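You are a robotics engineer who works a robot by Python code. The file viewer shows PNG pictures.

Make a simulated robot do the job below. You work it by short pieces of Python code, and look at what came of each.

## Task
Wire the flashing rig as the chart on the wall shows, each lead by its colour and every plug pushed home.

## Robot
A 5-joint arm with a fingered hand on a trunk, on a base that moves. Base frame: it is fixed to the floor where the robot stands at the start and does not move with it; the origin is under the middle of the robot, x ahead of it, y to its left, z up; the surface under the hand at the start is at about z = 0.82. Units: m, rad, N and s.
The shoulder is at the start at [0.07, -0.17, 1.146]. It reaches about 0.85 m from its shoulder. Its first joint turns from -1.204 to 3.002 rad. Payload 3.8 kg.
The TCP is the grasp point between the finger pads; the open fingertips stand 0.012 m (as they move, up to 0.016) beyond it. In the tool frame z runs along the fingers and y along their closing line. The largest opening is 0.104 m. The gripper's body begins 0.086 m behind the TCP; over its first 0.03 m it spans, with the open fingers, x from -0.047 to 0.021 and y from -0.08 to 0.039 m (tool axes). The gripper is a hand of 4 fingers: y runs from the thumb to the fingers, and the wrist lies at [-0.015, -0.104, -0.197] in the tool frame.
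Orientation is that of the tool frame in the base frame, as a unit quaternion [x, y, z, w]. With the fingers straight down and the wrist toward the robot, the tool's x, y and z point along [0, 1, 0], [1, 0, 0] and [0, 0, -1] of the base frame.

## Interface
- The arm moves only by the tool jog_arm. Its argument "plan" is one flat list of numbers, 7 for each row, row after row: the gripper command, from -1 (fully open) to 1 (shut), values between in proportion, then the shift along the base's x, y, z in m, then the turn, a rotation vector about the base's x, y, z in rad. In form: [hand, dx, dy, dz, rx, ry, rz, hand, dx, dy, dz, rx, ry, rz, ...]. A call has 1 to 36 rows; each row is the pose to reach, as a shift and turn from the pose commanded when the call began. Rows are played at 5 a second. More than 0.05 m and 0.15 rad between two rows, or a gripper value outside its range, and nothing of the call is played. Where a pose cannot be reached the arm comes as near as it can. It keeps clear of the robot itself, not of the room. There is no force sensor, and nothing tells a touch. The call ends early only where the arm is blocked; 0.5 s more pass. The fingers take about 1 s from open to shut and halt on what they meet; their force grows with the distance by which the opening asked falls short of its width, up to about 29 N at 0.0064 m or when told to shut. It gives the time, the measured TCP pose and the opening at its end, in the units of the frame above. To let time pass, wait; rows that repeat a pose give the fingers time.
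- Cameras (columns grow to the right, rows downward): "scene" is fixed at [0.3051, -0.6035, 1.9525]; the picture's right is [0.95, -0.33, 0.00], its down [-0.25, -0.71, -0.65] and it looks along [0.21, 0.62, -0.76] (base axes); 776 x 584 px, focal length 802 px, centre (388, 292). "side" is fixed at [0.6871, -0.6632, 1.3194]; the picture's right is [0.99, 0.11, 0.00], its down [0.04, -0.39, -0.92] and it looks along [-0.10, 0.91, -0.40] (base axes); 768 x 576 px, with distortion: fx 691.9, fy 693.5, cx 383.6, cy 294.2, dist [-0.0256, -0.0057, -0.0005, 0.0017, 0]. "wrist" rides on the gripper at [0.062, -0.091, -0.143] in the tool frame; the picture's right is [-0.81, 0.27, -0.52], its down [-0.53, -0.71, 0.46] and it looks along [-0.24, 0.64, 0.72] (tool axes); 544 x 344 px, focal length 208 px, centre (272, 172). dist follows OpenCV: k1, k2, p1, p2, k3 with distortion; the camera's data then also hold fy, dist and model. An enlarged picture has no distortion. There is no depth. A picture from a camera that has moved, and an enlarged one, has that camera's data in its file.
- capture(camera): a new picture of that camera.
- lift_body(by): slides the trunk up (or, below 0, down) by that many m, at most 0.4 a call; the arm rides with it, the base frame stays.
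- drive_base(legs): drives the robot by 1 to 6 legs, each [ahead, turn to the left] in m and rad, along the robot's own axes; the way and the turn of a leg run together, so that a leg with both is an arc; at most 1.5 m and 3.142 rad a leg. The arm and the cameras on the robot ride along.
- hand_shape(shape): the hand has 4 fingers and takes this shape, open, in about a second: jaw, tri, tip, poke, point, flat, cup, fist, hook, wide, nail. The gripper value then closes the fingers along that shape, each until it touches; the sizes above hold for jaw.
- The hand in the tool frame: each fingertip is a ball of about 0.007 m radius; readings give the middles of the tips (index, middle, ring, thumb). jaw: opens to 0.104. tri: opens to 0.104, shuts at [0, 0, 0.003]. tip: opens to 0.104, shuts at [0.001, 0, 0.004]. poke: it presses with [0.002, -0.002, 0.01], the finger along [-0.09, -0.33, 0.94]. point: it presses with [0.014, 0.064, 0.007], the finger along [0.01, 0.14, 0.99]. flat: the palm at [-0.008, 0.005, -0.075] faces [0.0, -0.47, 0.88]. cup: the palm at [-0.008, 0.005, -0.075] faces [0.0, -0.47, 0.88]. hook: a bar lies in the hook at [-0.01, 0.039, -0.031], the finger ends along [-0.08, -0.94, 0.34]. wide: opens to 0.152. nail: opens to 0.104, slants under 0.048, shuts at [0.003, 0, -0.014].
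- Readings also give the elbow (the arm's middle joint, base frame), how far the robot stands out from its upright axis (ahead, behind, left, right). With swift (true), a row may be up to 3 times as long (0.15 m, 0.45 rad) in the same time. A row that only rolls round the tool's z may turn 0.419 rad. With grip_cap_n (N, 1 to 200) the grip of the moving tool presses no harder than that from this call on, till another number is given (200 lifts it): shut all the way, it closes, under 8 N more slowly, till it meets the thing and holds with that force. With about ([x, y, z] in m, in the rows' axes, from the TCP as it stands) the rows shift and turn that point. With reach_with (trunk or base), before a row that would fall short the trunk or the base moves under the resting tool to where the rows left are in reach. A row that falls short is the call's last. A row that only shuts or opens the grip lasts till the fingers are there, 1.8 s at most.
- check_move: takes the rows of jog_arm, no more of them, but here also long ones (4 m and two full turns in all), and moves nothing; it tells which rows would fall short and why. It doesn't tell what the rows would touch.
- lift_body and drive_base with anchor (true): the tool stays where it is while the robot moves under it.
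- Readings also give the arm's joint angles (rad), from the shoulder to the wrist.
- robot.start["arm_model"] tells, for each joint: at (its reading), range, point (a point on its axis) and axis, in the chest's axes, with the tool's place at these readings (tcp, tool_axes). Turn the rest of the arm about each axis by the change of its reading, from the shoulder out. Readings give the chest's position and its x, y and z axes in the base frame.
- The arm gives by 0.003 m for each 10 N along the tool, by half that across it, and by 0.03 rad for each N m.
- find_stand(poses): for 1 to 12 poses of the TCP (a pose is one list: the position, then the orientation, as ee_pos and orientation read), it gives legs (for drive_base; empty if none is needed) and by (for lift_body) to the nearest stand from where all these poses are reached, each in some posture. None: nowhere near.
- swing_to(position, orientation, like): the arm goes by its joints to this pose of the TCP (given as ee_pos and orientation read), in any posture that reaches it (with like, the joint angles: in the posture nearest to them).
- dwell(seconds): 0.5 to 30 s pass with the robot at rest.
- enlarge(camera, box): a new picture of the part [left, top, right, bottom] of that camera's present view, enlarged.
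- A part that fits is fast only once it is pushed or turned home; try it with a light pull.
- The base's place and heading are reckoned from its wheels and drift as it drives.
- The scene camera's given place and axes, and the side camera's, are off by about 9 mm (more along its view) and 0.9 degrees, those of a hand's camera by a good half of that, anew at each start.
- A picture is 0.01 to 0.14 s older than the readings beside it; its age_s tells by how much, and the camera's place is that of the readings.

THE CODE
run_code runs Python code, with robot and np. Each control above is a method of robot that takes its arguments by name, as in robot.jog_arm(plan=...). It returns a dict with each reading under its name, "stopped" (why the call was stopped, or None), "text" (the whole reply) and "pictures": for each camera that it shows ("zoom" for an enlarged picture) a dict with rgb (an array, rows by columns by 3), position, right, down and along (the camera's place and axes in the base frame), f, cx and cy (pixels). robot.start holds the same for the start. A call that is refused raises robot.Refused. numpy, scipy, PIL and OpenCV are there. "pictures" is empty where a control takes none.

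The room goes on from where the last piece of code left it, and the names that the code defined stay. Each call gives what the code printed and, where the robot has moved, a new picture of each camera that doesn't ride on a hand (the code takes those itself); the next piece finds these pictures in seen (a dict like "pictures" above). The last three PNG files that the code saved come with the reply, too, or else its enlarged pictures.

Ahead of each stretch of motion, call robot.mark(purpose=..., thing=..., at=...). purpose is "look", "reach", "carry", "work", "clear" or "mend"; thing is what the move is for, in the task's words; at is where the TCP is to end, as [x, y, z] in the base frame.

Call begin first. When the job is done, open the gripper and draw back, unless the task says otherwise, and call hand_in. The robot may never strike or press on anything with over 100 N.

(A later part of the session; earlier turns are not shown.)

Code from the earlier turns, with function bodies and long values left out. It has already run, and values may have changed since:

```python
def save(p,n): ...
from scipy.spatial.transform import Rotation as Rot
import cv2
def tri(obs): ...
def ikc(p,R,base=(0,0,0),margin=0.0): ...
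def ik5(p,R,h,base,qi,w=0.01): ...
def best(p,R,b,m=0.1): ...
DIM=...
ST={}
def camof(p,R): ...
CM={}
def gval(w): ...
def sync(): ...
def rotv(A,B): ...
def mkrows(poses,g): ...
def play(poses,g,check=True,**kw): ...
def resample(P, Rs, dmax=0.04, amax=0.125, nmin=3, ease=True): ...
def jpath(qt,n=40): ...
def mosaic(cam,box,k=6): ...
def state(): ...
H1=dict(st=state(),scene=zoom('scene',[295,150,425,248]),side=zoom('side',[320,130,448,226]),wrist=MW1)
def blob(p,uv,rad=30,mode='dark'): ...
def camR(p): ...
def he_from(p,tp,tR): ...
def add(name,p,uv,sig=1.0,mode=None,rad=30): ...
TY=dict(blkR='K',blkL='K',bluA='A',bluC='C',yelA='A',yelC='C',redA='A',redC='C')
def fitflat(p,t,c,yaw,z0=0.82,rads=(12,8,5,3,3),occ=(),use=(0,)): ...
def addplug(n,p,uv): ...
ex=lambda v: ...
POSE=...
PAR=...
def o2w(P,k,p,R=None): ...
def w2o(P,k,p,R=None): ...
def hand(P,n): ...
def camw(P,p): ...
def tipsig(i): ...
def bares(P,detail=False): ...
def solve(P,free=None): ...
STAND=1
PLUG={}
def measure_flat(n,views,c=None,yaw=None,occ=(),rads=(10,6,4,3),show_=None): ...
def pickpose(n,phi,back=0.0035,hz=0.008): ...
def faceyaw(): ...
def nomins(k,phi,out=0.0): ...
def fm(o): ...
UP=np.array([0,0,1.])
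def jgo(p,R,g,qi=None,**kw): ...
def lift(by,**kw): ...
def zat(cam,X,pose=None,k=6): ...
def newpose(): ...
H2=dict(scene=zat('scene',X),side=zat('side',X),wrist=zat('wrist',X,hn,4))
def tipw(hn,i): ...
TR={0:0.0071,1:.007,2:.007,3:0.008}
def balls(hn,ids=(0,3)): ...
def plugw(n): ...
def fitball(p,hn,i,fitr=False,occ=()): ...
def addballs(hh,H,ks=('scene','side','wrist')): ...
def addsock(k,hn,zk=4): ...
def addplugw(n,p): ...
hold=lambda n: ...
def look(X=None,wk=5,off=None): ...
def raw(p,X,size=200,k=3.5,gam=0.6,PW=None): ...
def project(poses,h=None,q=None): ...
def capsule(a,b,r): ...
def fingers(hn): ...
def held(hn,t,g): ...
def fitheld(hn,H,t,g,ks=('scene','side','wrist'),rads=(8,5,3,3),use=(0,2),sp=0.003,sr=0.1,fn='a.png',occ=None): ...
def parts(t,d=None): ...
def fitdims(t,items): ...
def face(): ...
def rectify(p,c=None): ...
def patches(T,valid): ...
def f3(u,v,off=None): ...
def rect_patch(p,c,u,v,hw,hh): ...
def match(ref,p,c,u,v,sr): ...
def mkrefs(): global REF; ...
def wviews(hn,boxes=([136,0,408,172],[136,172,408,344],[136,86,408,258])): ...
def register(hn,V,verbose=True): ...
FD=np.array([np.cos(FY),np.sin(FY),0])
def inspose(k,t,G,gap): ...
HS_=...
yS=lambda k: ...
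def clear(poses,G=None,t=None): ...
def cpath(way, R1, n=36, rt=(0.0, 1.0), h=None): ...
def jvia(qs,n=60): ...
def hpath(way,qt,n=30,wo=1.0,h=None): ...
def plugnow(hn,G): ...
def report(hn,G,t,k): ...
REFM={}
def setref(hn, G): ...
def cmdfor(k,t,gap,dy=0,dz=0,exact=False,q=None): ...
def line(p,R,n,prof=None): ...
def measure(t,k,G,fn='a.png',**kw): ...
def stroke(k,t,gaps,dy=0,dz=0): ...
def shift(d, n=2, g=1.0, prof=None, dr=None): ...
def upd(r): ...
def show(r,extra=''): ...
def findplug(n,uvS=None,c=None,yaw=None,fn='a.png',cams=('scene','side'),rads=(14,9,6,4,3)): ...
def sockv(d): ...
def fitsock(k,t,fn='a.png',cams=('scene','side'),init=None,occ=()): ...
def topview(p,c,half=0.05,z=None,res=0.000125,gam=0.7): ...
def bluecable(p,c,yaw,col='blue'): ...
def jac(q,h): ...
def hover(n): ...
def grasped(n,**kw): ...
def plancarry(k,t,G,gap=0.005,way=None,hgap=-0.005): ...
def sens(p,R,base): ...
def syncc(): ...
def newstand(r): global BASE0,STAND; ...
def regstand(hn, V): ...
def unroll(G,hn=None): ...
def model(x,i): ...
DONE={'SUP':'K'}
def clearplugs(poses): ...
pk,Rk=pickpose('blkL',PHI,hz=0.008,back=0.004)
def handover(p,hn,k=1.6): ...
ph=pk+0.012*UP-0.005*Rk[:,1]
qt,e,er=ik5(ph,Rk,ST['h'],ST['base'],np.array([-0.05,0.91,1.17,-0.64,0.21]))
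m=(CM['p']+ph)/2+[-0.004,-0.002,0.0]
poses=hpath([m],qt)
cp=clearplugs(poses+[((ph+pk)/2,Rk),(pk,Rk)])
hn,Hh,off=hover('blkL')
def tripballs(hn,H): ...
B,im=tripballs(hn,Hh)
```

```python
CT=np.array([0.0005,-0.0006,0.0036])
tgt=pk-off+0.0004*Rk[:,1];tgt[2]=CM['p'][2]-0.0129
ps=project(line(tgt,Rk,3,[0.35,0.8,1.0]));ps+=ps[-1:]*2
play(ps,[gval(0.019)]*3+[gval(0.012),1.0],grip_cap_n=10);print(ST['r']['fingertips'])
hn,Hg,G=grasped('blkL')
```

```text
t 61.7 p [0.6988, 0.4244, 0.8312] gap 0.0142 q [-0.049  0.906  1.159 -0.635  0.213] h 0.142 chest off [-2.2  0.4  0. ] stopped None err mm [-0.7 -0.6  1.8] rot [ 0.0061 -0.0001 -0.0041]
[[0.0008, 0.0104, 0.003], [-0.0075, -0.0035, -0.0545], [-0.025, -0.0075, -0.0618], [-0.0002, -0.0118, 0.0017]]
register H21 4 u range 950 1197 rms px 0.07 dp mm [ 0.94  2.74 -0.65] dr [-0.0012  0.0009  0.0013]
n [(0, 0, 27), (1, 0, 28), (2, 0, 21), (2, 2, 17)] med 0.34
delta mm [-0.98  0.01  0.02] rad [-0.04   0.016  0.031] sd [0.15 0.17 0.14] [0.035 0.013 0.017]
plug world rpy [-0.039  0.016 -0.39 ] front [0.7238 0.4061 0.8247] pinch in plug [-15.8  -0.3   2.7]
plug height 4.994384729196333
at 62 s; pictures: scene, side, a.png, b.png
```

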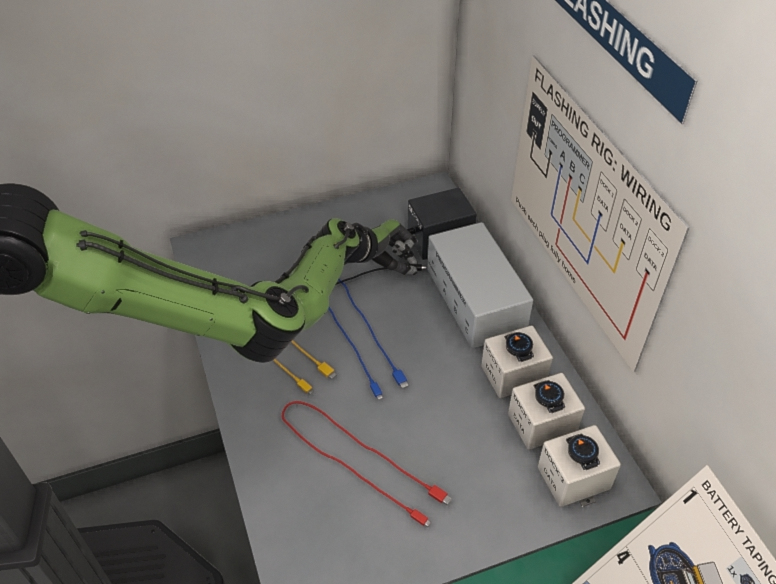

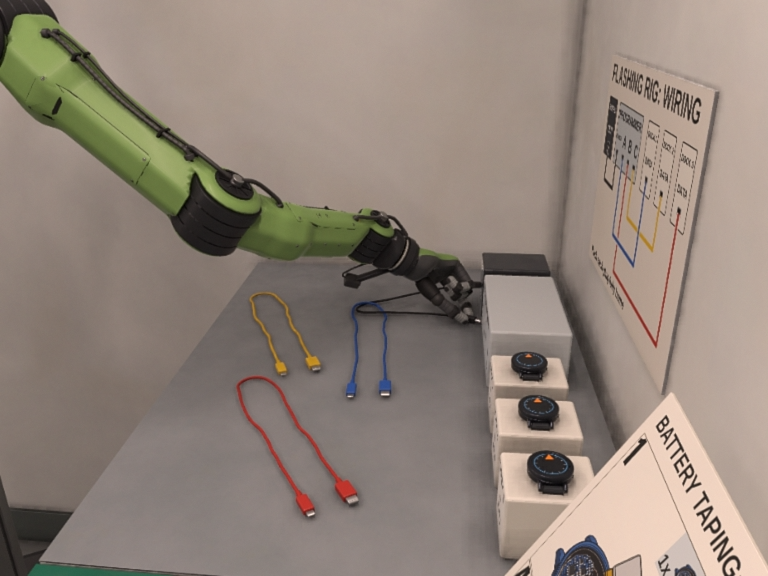

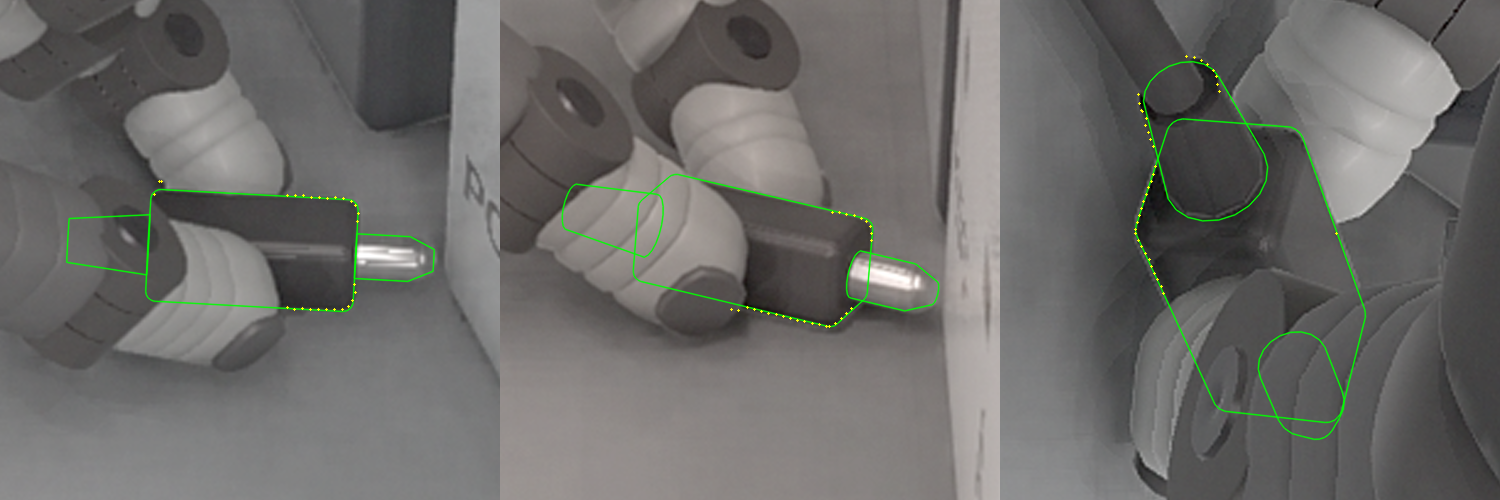

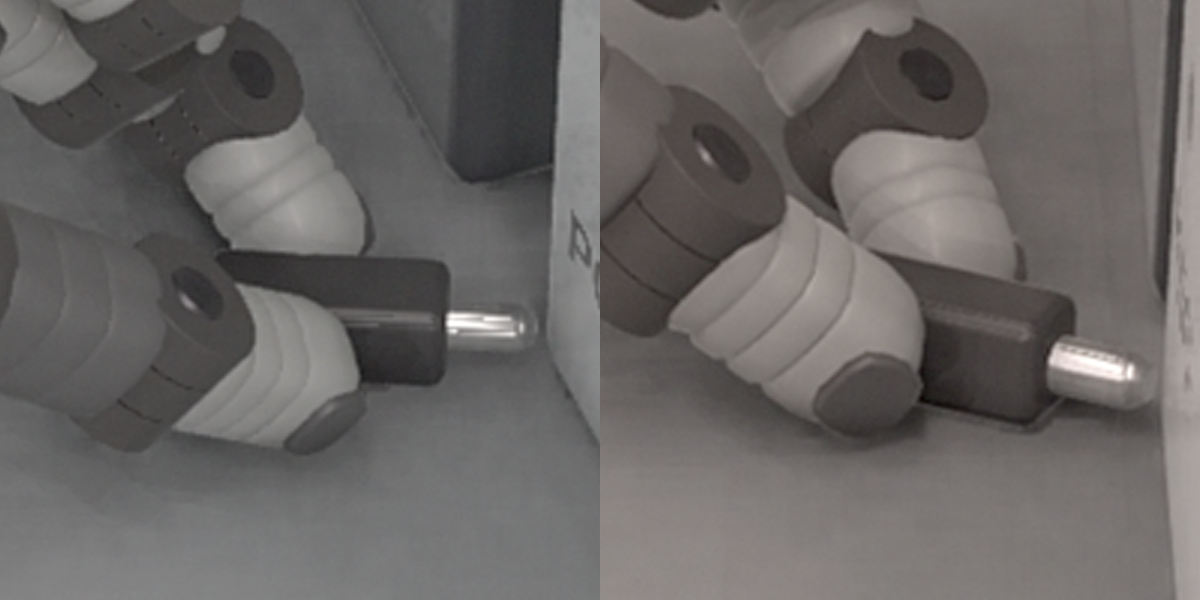

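```python
OFFI=np.array([0.0008,0,0.0008])
Gu=unroll(G);pe,Re=inspose('PWR','K',Gu,0.003);pe=pe-OFFI;print([sens(*inspose('PWR','K',Gu,g),ST['base']) for g in (0.003,-0.005)],ST['h'])
qt,e,er=ik5(pe,Re,ST['h'],ST['base'],np.array([-0.57,1.29,1.2,0,0.55]));print(qt,er)
m=(CM['p']+pe)/2+[-0.007,-0.003,0]
poses=hpath([m],qt);cl=clear(poses,G,'K');print(hpath.step,cl,clearplugs(poses));print(np.array([np.r_[p_,Rot.from_matrix(R_@G[1]).as_euler('xyz')] for p_,R_ in poses]).round(3))
assert cl[0][0]>0.001 and np.abs(er).max()<0.07
robot.mark(purpose='mend',thing='black lead second plug to POWER',at=pe.tolist())
play(poses,1.0);print(ST['r']['fingertips'])
hn,H,G=measure('K','PWR',G,sp=0.0015,sr=0.08,rads=(12,8,5,3,3))
```

```text
[(np.float64(0.181), array([-2.2 , -2.04]), array([ 0.677, -0.806, -0.069]), 'rad/10mm 0.021'), (np.float64(0.165), array([-1.91, -1.85]), array([ 0.565, -0.616, -0.004]), 'rad/10mm 0.023')] 0.14200000000000013
[-0.5879  1.2981  1.3228 -0.2229  0.5751] [-0.0456  0.0308 -0.0126]
0.0208332830384063 ((np.float64(0.0024), 0, 21, 1), (np.float64(0.0023), 0, 1)) (0.0046, 0, 19, 'SUP')
[[ 0.698  0.422  0.832 -0.037  0.008 -0.328]
 [ 0.694  0.416  0.838 -0.028  0.001 -0.26 ]
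 [ 0.691  0.407  0.847 -0.029  0.001 -0.156]
 [ 0.692  0.399  0.858 -0.047  0.012 -0.055]
 [ 0.694  0.393  0.865 -0.071  0.025  0.008]
 [ 0.696  0.391  0.869 -0.088  0.033  0.037]]
t 63.3 p [0.6945, 0.3902, 0.8689] gap 0.0106 q [-0.585  1.299  1.319 -0.218  0.578] h 0.143 chest off [-1.2 -0.7  0.1] stopped None err mm [-1.3 -0.5 -0.4] rot [ 0.007   0.0025 -0.0012]
[[0.0016, 0.0103, 0.0039], [-0.0077, -0.0029, -0.0567], [-0.0255, -0.0052, -0.064], [-0.0002, -0.0118, 0.0017]]
register H22 8 u range 262 1421 rms px 0.08 dp mm [0.7  2.43 1.76] dr [-0.0013 -0.0013  0.0014]
n [(0, 0, 24), (1, 0, 34), (2, 0, 20), (2, 2, 15)] med 0.32
delta mm [ 0.95 -0.84 -0.53] rad [ 0.004 -0.025 -0.044] sd [0.16 0.19 0.1 ] [0.025 0.009 0.016]
plug world rpy [-0.079  0.006 -0.03 ] front [0.7207 0.3771 0.8644] pinch in plug [-16.7   0.3   3.3]
>> tip along -3.60 left -0.31 up -0.26 | front along -13.08 left 0.22 up -0.20 | rpy [-0.079  0.006 -0.055]
hand-cmd mm [-0.6  2.   1.3] [0.0057 0.0012 0.0003]
at 63 s; pictures: scene, side, a.png
```

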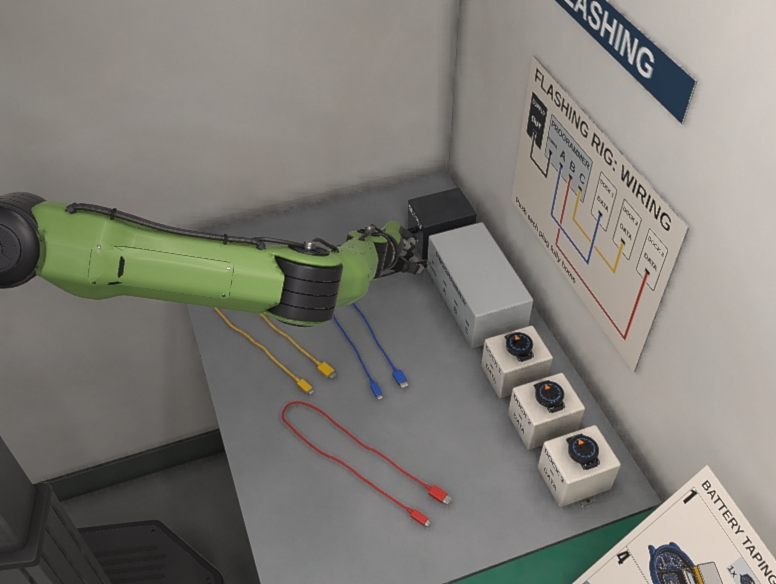

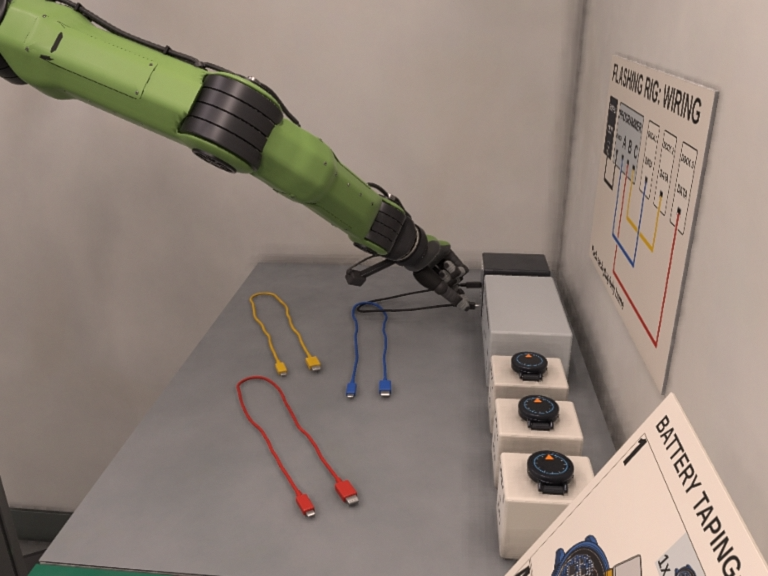

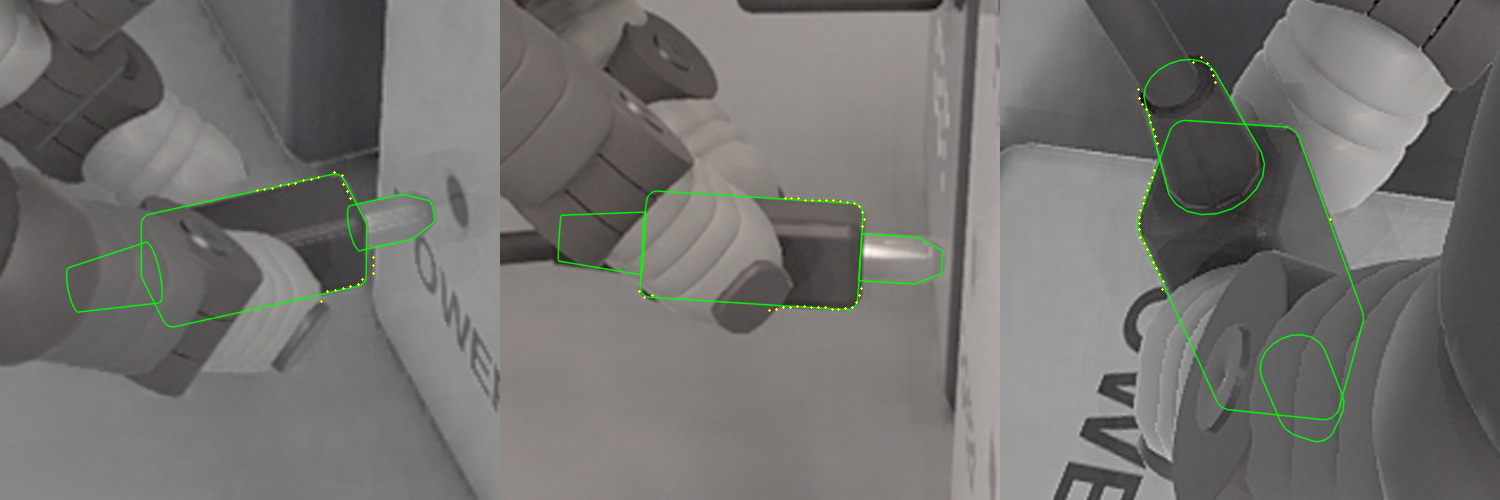

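```python
def setref(hn,G,t=None):
    if t=='K': G=unroll(G)
    fr,Rp=w2o(PAR,STAND,*plugnow(hn,G));cp,cR=POSE[hn]['cm'];REFM['g']=(cR.T@(fr-cp),cR.T@Rp)
setref(hn,G,'K')
robot.mark(purpose='work',thing='black lead second plug into POWER',at=cmdfor('PWR','K',-0.0095,exact=True)[0].tolist())
pa,Ra=cmdfor('PWR','K',0.001,0.0003,-0.0002);print((pa-CM['p'])*1e3,rotv(Ra,CM['R']),cmdfor.er)
ps=line(pa,Ra,2,[0.5,1.0])+stroke('PWR','K',[-0.001,-0.003,-0.0048],0.0003,-0.0002)
play(ps,1.0)
hn,H,G=measure('K','PWR',G,sp=0.0015,sr=0.08)
```

```text
[ 2.7074 -0.537   0.4681] [0.008  0.0155 0.0451] [-0.0323  0.0196 -0.0097]
orientation residual at end [-0.017  0.012 -0.004]
t 64.9 p [0.7031, 0.3896, 0.8706] gap 0.0102 q [-0.562  1.281  1.243 -0.093  0.539] h 0.1428 chest off [-2.  -1.1  0.1] stopped None err mm [-1.2 -0.5  1.1] rot [0.0051 0.002  0.0015]
register H23 9 u range 262 1421 rms px 0.05 dp mm [-0.03  1.58 -0.65] dr [-0.0003 -0.0003  0.0006]
n [(0, 0, 20), (1, 0, 35), (1, 2, 4), (2, 0, 22), (2, 2, 19)] med 0.37
delta mm [-1.51  0.76  0.05] rad [ 0.014 -0.029  0.007] sd [0.13 0.21 0.11] [0.026 0.009 0.016]
plug world rpy [-0.043 -0.016  0.032] front [0.7271 0.3774 0.8639] pinch in plug [-15.1  -0.4   3.4]
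>> tip along 2.75 left 0.45 up -0.55 | front along -6.75 left 0.38 up -0.70 | rpy [-0.043 -0.016  0.007]
hand-cmd mm [-1.2  1.   0.5] [0.0047 0.0017 0.0022]
at 65 s; pictures: scene, side, a.png
```

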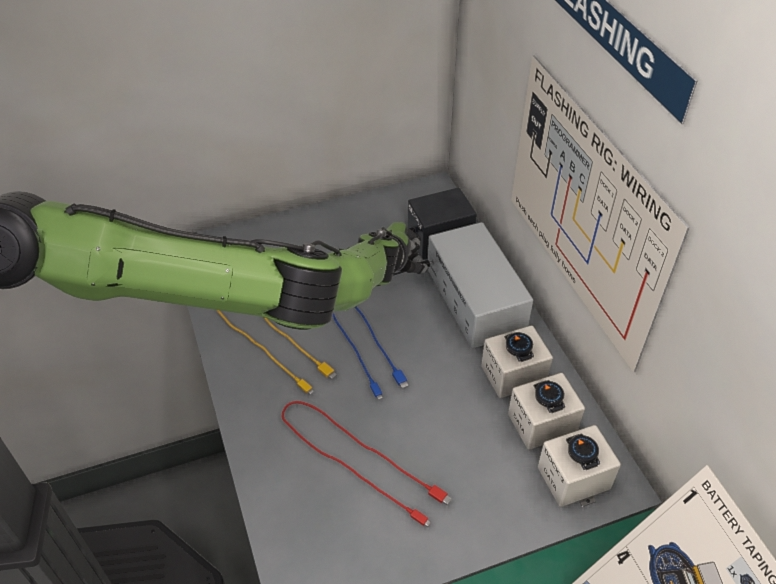

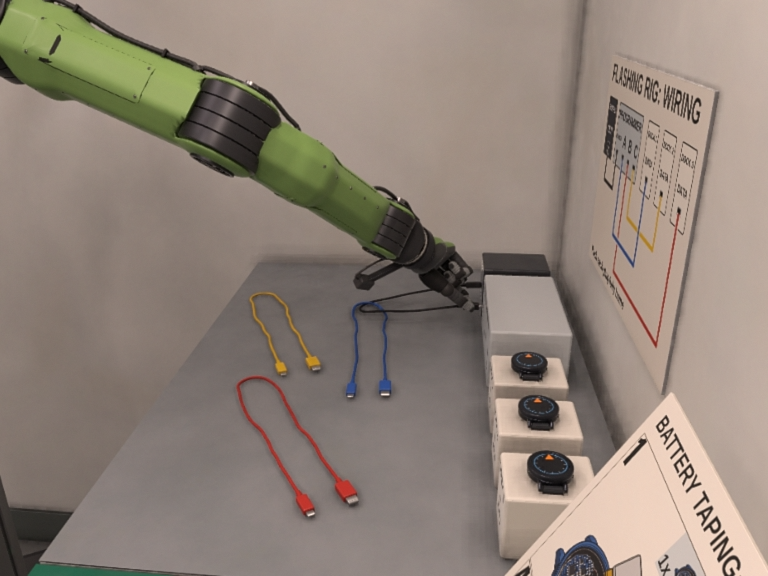

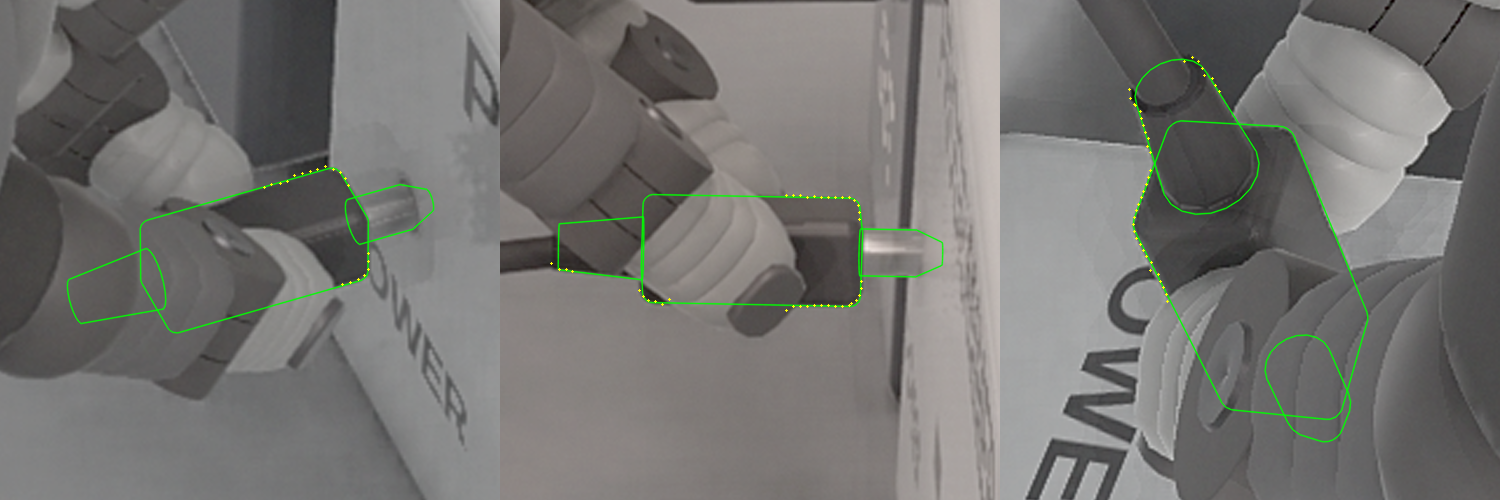

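```python
def push(path,cap=None,g=1.0):
    ps=project([(CM['p']+sockv(np.array(d)*1e-3),CM['R']) for d in path]);print('turn',rotv(ps[-1][1],CM['R']).round(3))
    return play(ps,g,**({} if cap is None else dict(grip_cap_n=cap)))
push([(0.5,0,0.2),(2.5,-0.6,0.4),(5,-1.5,0.4),(8,-2.2,0.4),(11,-2.4,0.4),(13,-2.5,0.4)],cap=24);print(ST['r']['fingertips'])
hn,H,G=measure('K','PWR',G,sp=0.002,sr=0.08,rads=(12,8,5,3,3))
save(np.hstack([raw(H[k],PAR['XPWR']-0.01*FD,220,3) for k in('scene','side')]),'b.png')
```

```text
turn [ 0.024 -0.021  0.001]
t 66.5 p [0.7121, 0.3891, 0.8716] gap 0.0087 q [-0.506  1.241  1.189 -0.052  0.483] h 0.144 chest off [-5.3 -0.8  0.1] stopped None err mm [-5.3  0.8  1.7] rot [0.008  0.0026 0.001 ]
[[0.0022, 0.0094, 0.0031], [-0.0082, -0.0017, -0.0583], [-0.0251, -0.0038, -0.065], [0.0017, -0.0098, 0.0014]]
register H24 8 u range 262 1421 rms px 0.05 dp mm [-0.92  2.41 -0.69] dr [-0.0011 -0.      0.0015]
n [(0, 0, 19), (1, 0, 29), (2, 0, 18), (2, 2, 20)] med 0.27
delta mm [-1.6  -0.17 -0.23] rad [-0.005  0.057  0.009] sd [0.11 0.19 0.12] [0.027 0.007 0.011]
plug world rpy [-0.023  0.02   0.04 ] front [0.7337 0.3776 0.8642] pinch in plug [-13.7  -0.2   3.5]
>> tip along 9.42 left 0.52 up -0.55 | front along -0.08 left 0.38 up -0.36 | rpy [-0.023  0.02   0.015]
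hand-cmd mm [-6.2  3.2  1. ] [0.0069 0.0026 0.0025]
at 66 s; pictures: scene, side, a.png, b.png
```

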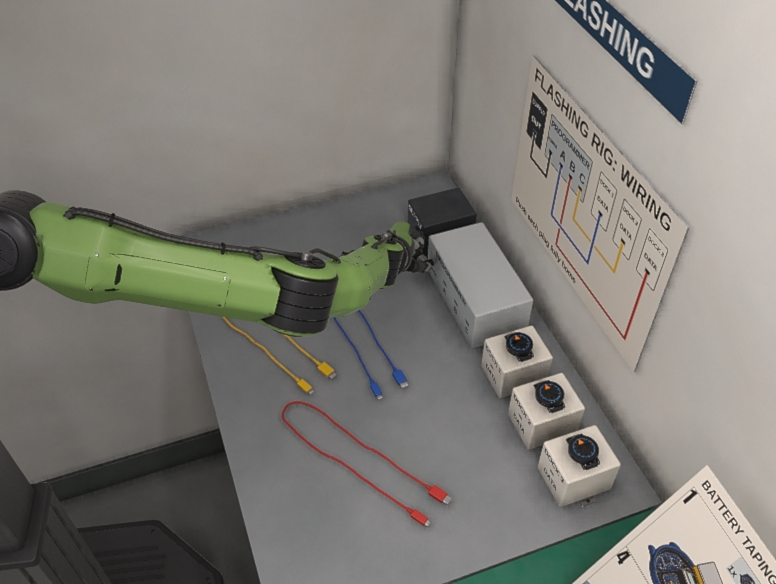

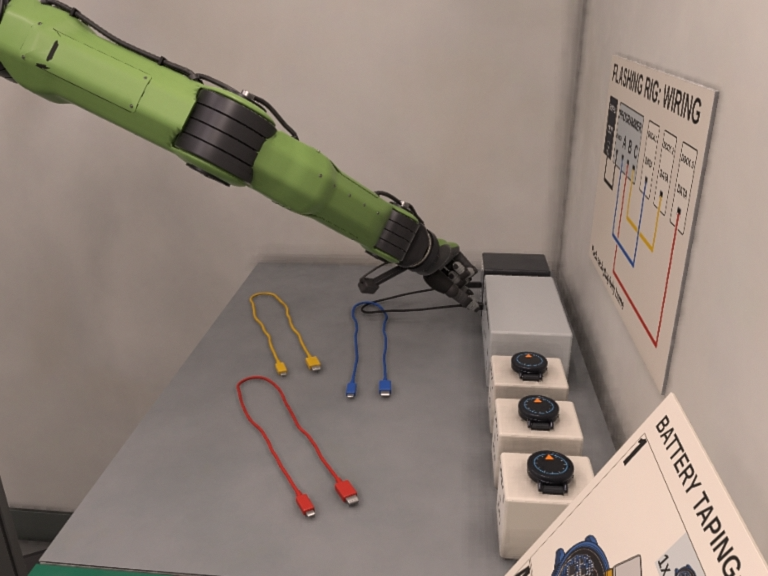

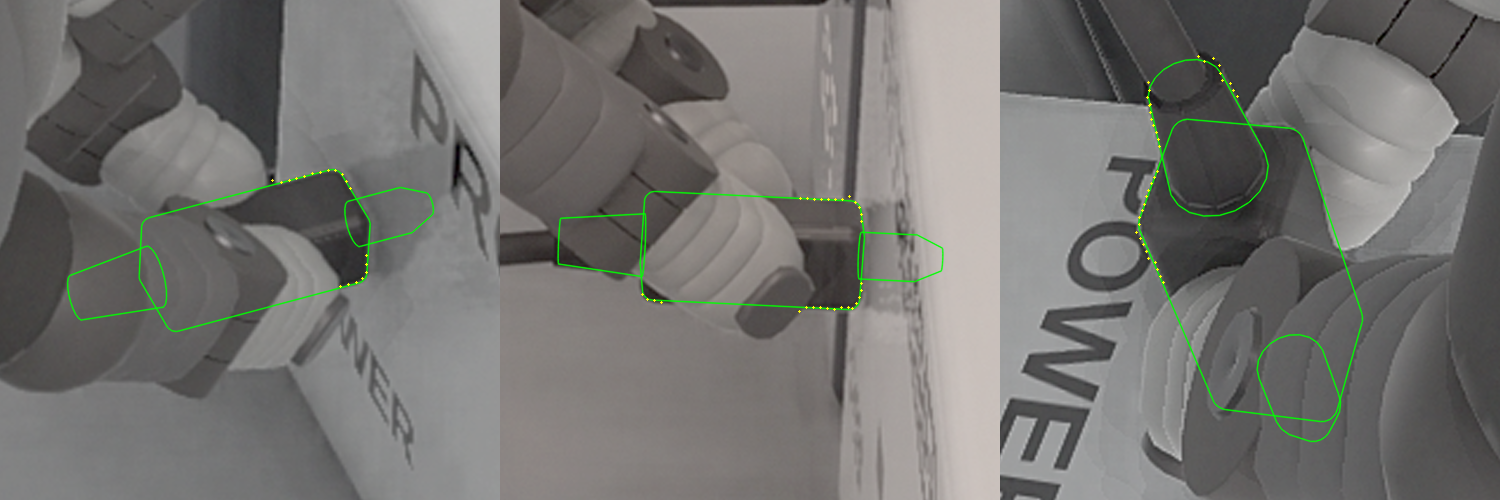

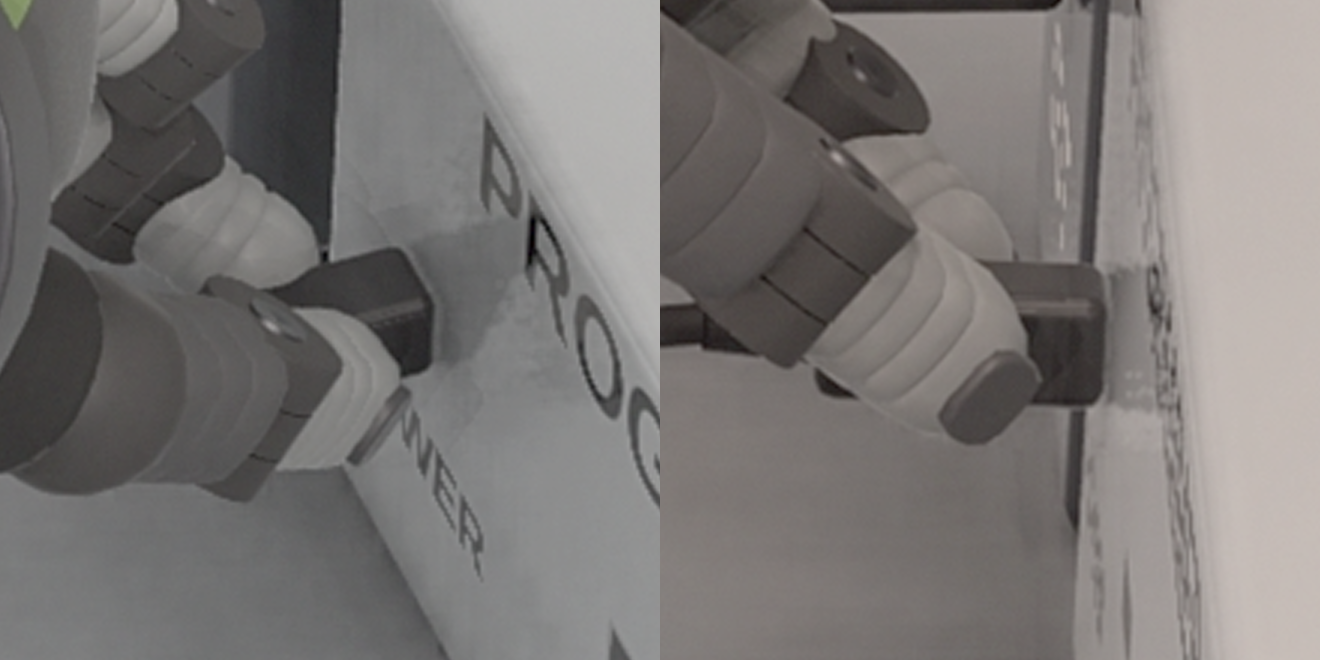

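```python
def release(k,t,back,left,width,name):
    robot.mark(purpose='work',thing=name+', light pull',at=(CM['p']+sockv([-back*1e-3,left*1e-3,0])).tolist())
    push([(-back*0.35,left*0.35,0),(-back*0.75,left*0.8,0),(-back,left,0)])
    robot.mark(purpose='clear',thing=name,at=(CM['p']+sockv([-0.006,0,0.02])).tolist())
    play(hold(1)+project([(CM['p']+sockv(d),CM['R']) for d in ([-0.0005,0,0.003],[-0.003,0,0.011],[-0.006,0,0.018])]),[gval(width)]*4)
    DONE[k]=t
release('PWR','K',9.5,2.3,0.02,'black lead plug in POWER')
V=findplug('bluA',uvS=((398,373),(405,384)),fn='b.png')
for phi in (0.68,0.72,0.75,0.78): print(phi,fm(best(*pickpose('bluA',phi),ST['base'],0.03)),sens(*nomins('A',phi,0.004),ST['base']))
```

```text
turn [-0.015  0.012 -0.001]
t 67.5 p [0.7092, 0.3896, 0.87] gap 0.0083 q [-0.539  1.269  1.227 -0.093  0.52 ] h 0.142 chest off [ 0.  -0.7 -0.4] stopped None err mm [ 1.4 -0.5  0.1] rot [ 0.0054 -0.0002 -0.0071]
t 69.7 p [0.704, 0.3886, 0.8904] gap 0.0214 q [-0.712  1.443  1.318 -0.176  0.745] h 0.1436 chest off [-1.1 -0.3 -0.1] stopped None err mm [ 2.2 -1.2  2.5] rot [0.0063 0.0003 0.0018]
bluA (array([0.5977, 0.1743, 0.824 ]), np.float64(-1.4504014838419144)) moved mm [-0.6  2.9  0.1] -0.064
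0.68 ([-0.37, 0.82, 1.27, -1.3, 1.15], 0.24) (np.float64(0.186), array([-1.29, -0.86]), array([ 0.226, -0.279, -0.057]), 'rad/10mm 0.036')
0.72 ([-0.38, 0.84, 1.3, -1.36, 1.13], 0.228) (np.float64(0.199), array([-1.43, -0.93]), array([ 0.269, -0.352, -0.083]), 'rad/10mm 0.032')
0.75 ([-0.38, 0.85, 1.32, -1.4, 1.11], 0.218) (np.float64(0.21), array([-1.57, -0.96]), array([ 0.297, -0.421, -0.118]), 'rad/10mm 0.030')
0.78 ([-0.38, 0.86, 1.35, -1.44, 1.09], 0.208) (np.float64(0.224), array([-1.73, -0.95]), array([ 0.313, -0.495, -0.169]), 'rad/10mm 0.028')
at 70 s; pictures: scene, side, b.png
```

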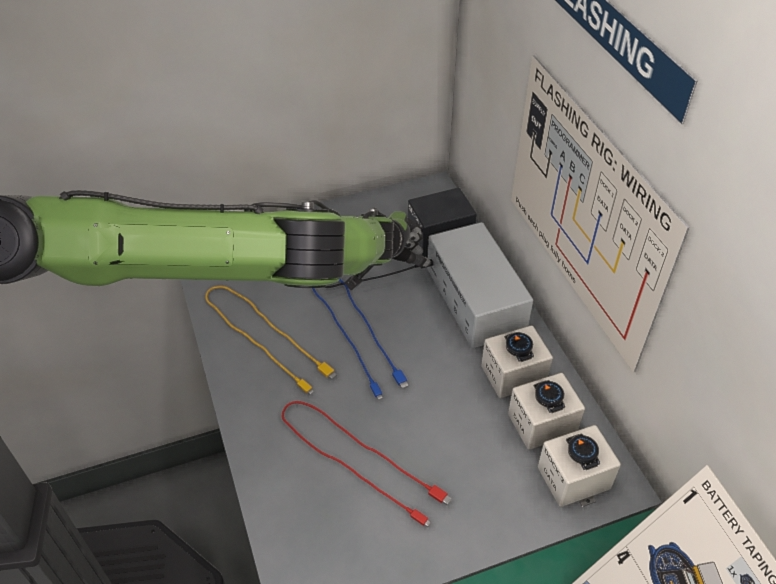

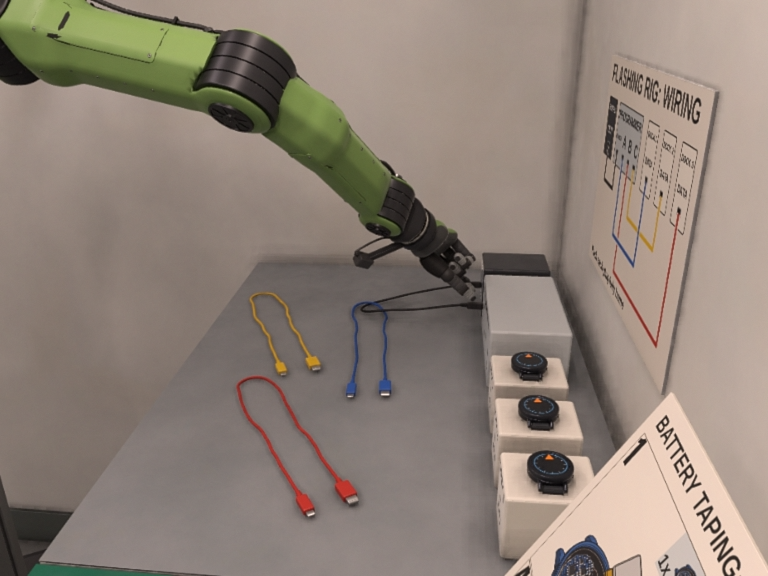

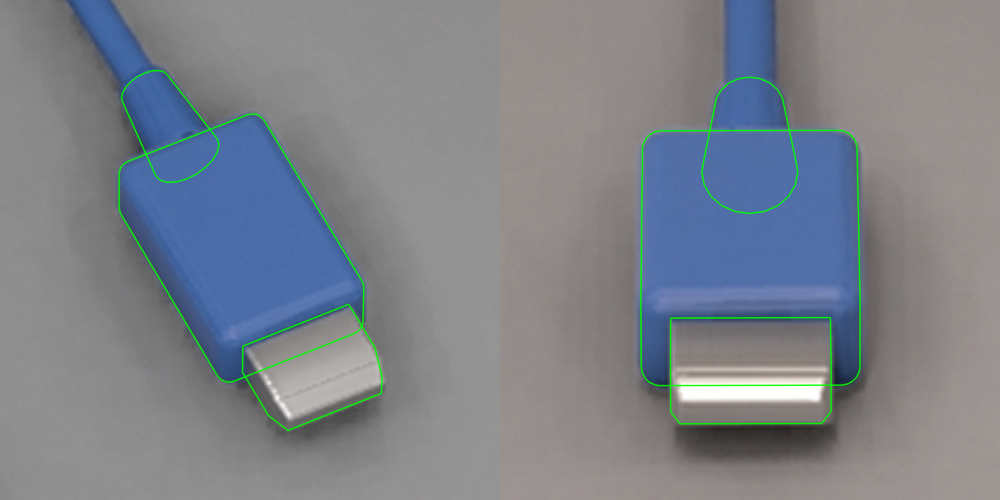

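```python
def approach(n,phi,width,name,up=0.013,way=None,hz=0.0076,off0=np.zeros(3),dolift=True,side=0.0):
    pk,Rk=pickpose(n,phi,hz=hz,back=0.0035);o=best(pk,Rk,ST['base'],0.03)
    if o is None: o=min(ikc(pk,Rk,ST['base']),key=lambda o:abs(o['h']-0.15))
    robot.mark(purpose='reach',thing=name,at=pk.tolist());dh=o['h']-ST['h'];print('pick',pk,fm(o),'dh',dh)
    if dolift and dh>0.004: lift(dh)
    ph=pk+(up+max(0,ST['h']-o['h'])*(dh<-0.004))*UP-off0+side*Rk[:,1];qt,e,er=ik5(ph,Rk,ST['h'],ST['base'],o['q'])
    if way is None:
        m=(CM['p']+ph)/2;m[0]=min(m[0],0.66);m[2]=max(0.75*CM['p'][2]+0.25*ph[2],ph[2]+0.03,0.905);way=[m]
    poses=hpath(way,qt);cl=clear(poses);cp=clearplugs(poses);print(len(poses),er,hpath.step,cl,cp)
    assert cl[0][0]>0.002 and cl[1][0]>0.003 and cp[0]>0.0
    play(poses,np.r_[np.linspace(CM['g'],gval(width),len(poses)-2),[gval(width)]*2])
    if dh<-0.004: lift(dh)
    hn,H,off=hover(n);hp,hR=hand(PAR,hn)
    T=POSE[hn]['tips'];T[0][[0,2]]=[0.0006,0.004];T[3][[0,2]]=[0.0003,0.0033]
    B,im=tripballs(hn,H);save(im,'b.png');print('to go',(pk-CM['p']-off)*1e3)
    return pk,Rk,hn,H,off
x,_,VPWR=fitsock('PWR','K',fn='c.png',cams=('side',))
pk,Rk,hn,Hh,off=approach('bluA',0.77,0.026,'blue lead wide plug')
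```

```text
PWR front (along,left,up) mm [-0.35  0.02  0.02] rpy [-0.15   0.026  0.009]
pick [0.596  0.1911 0.8303] ([-0.38, 0.86, 1.34, -1.43, 1.1], 0.211) dh 0.06750492138321659
t 71.0 p [0.7027, 0.3884, 0.9563] gap 0.0214 q [-0.717  1.45   1.319 -0.18   0.754] h 0.2103 chest off [-1.4 -0.6  0. ] stopped None err mm [ 0.9 -1.4  0.9] rot [ 0.0051  0.002  -0.0009]
14 [-0.0149 -0.0228  0.0044] 0.11555667640950651 ((np.float64(0.0359), 0, 0, 1), (np.float64(0.0131), 13, 1)) (0.0675, 2, 0, 'PWR')
t 74.4 p [0.5966, 0.1915, 0.8451] gap 0.025 q [-0.4    0.883  1.388 -1.478  1.11 ] h 0.2103 chest off [-1.8 -0.7  0. ] stopped None err mm [0.6 0.4 1.8] rot [-0.002  -0.0041 -0.0022]
register H25 15 u range 1533 4246 rms px 0.05 dp mm [ 1.73 -1.58 -0.69] dr [-0.0002  0.0018  0.0022]
hand-cmd mm [ 2.3 -1.2  1.1] [-0.0022 -0.0023  0.    ] [[0.0006, 0.0198, 0.0046], [-0.0004, -0.0197, 0.003]]
0 height of ball bottom mm 15.11 tool [ 0.3 20.4  3.9] [0.0002, 0.0006, 0.0004]
3 height of ball bottom mm 15.38 tool [ -2.2 -20.9   3.4] [0.0, 0.0]
to go [ -2.3344   1.1678 -14.1396]
at 74 s; pictures: scene, side, c.png, a.png, b.png
```

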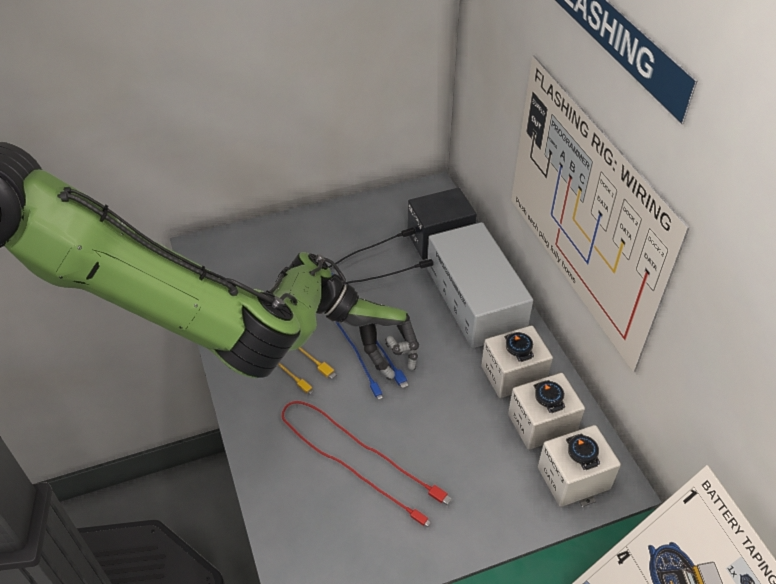

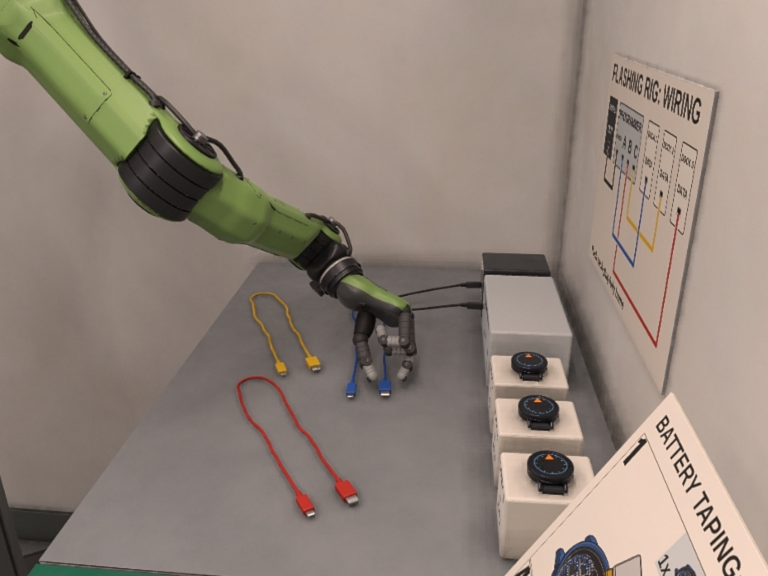

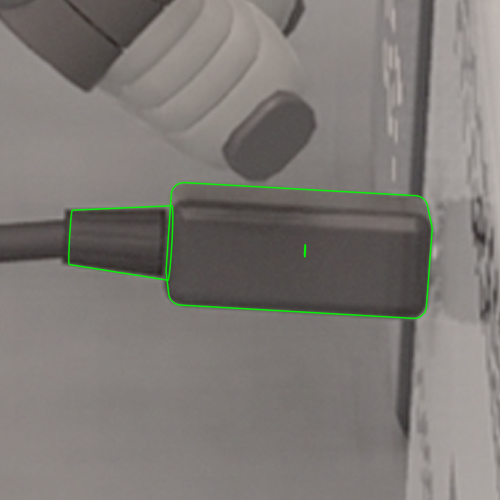

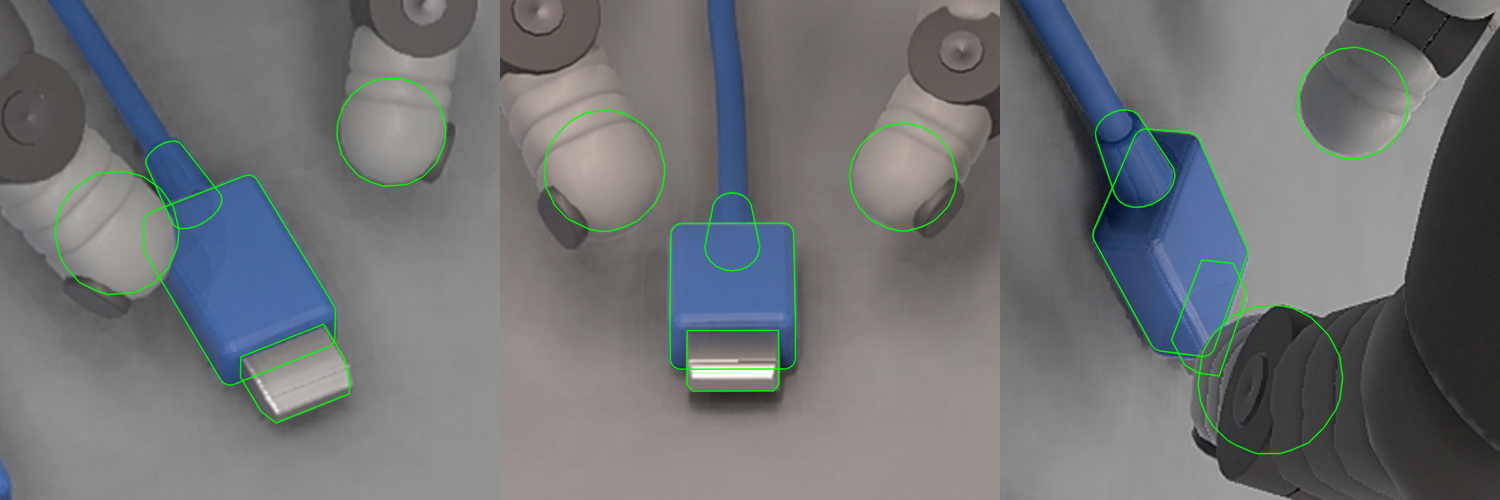

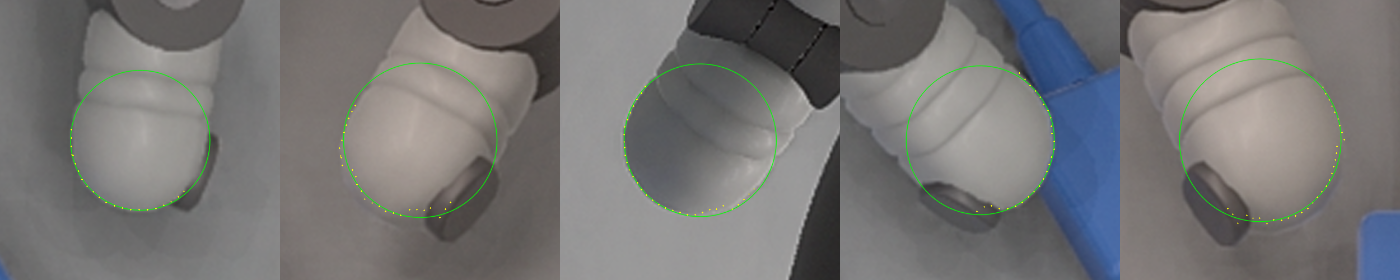

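```python
def descend(n,pk,Rk,off,width,cap=9,extra=0.0003):
    tgt=pk-off-extra*UP;ps=line(tgt,Rk,3,[0.35,0.8,1.0]);d=tgt-CM['p']
    ps=project([(np.r_[(CM['p']+d*a)[:2],p[2]],R) for (p,R),a in zip(ps,(0.6,1,1))]);ps+=ps[-1:]*2;print('res',project.er.round(4))
    play(ps,[gval(width)]*3+[gval(DIM[TY[n]]['W']+0.002),1.0],grip_cap_n=cap);print(ST['r']['fingertips'])
descend('bluA',pk,Rk,off,0.026)
hn,Hg,G=grasped('bluA')
```

```text
res [ 0.0018  0.0028 -0.0005]
t 76.4 p [0.5966, 0.1911, 0.8312] gap 0.0203 q [-0.375  0.859  1.342 -1.435  1.094] h 0.2103 chest off [-1.7 -0.6  0. ] stopped None err mm [ 2.9 -1.2  2.4] rot [-0.0021 -0.0048  0.0007]
[[0.002, 0.0155, 0.0029], [-0.0081, -0.0029, -0.0544], [-0.0245, -0.0059, -0.0621], [0.0005, -0.0135, 0.0022]]
register H26 21 u range 1533 4246 rms px 0.04 dp mm [ 1.14 -0.18 -0.33] dr [-0.0013  0.0006  0.004 ]
n [(0, 0, 38), (0, 1, 27), (0, 2, 22), (1, 0, 43), (1, 1, 24), (1, 2, 12), (2, 0, 32), (2, 2, 22)] med 0.39
delta mm [-0.32  1.39  0.06] rad [-0.022  0.005  0.025] sd [0.1  0.04 0.05] [0.01  0.003 0.003]
plug world rpy [-0.022  0.006 -1.426] front [0.6029 0.1625 0.824 ] pinch in plug [-15.5  -1.7   3.8]
plug height 4.252198837083276
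at 76 s; pictures: scene, side, a.png, b.png
```

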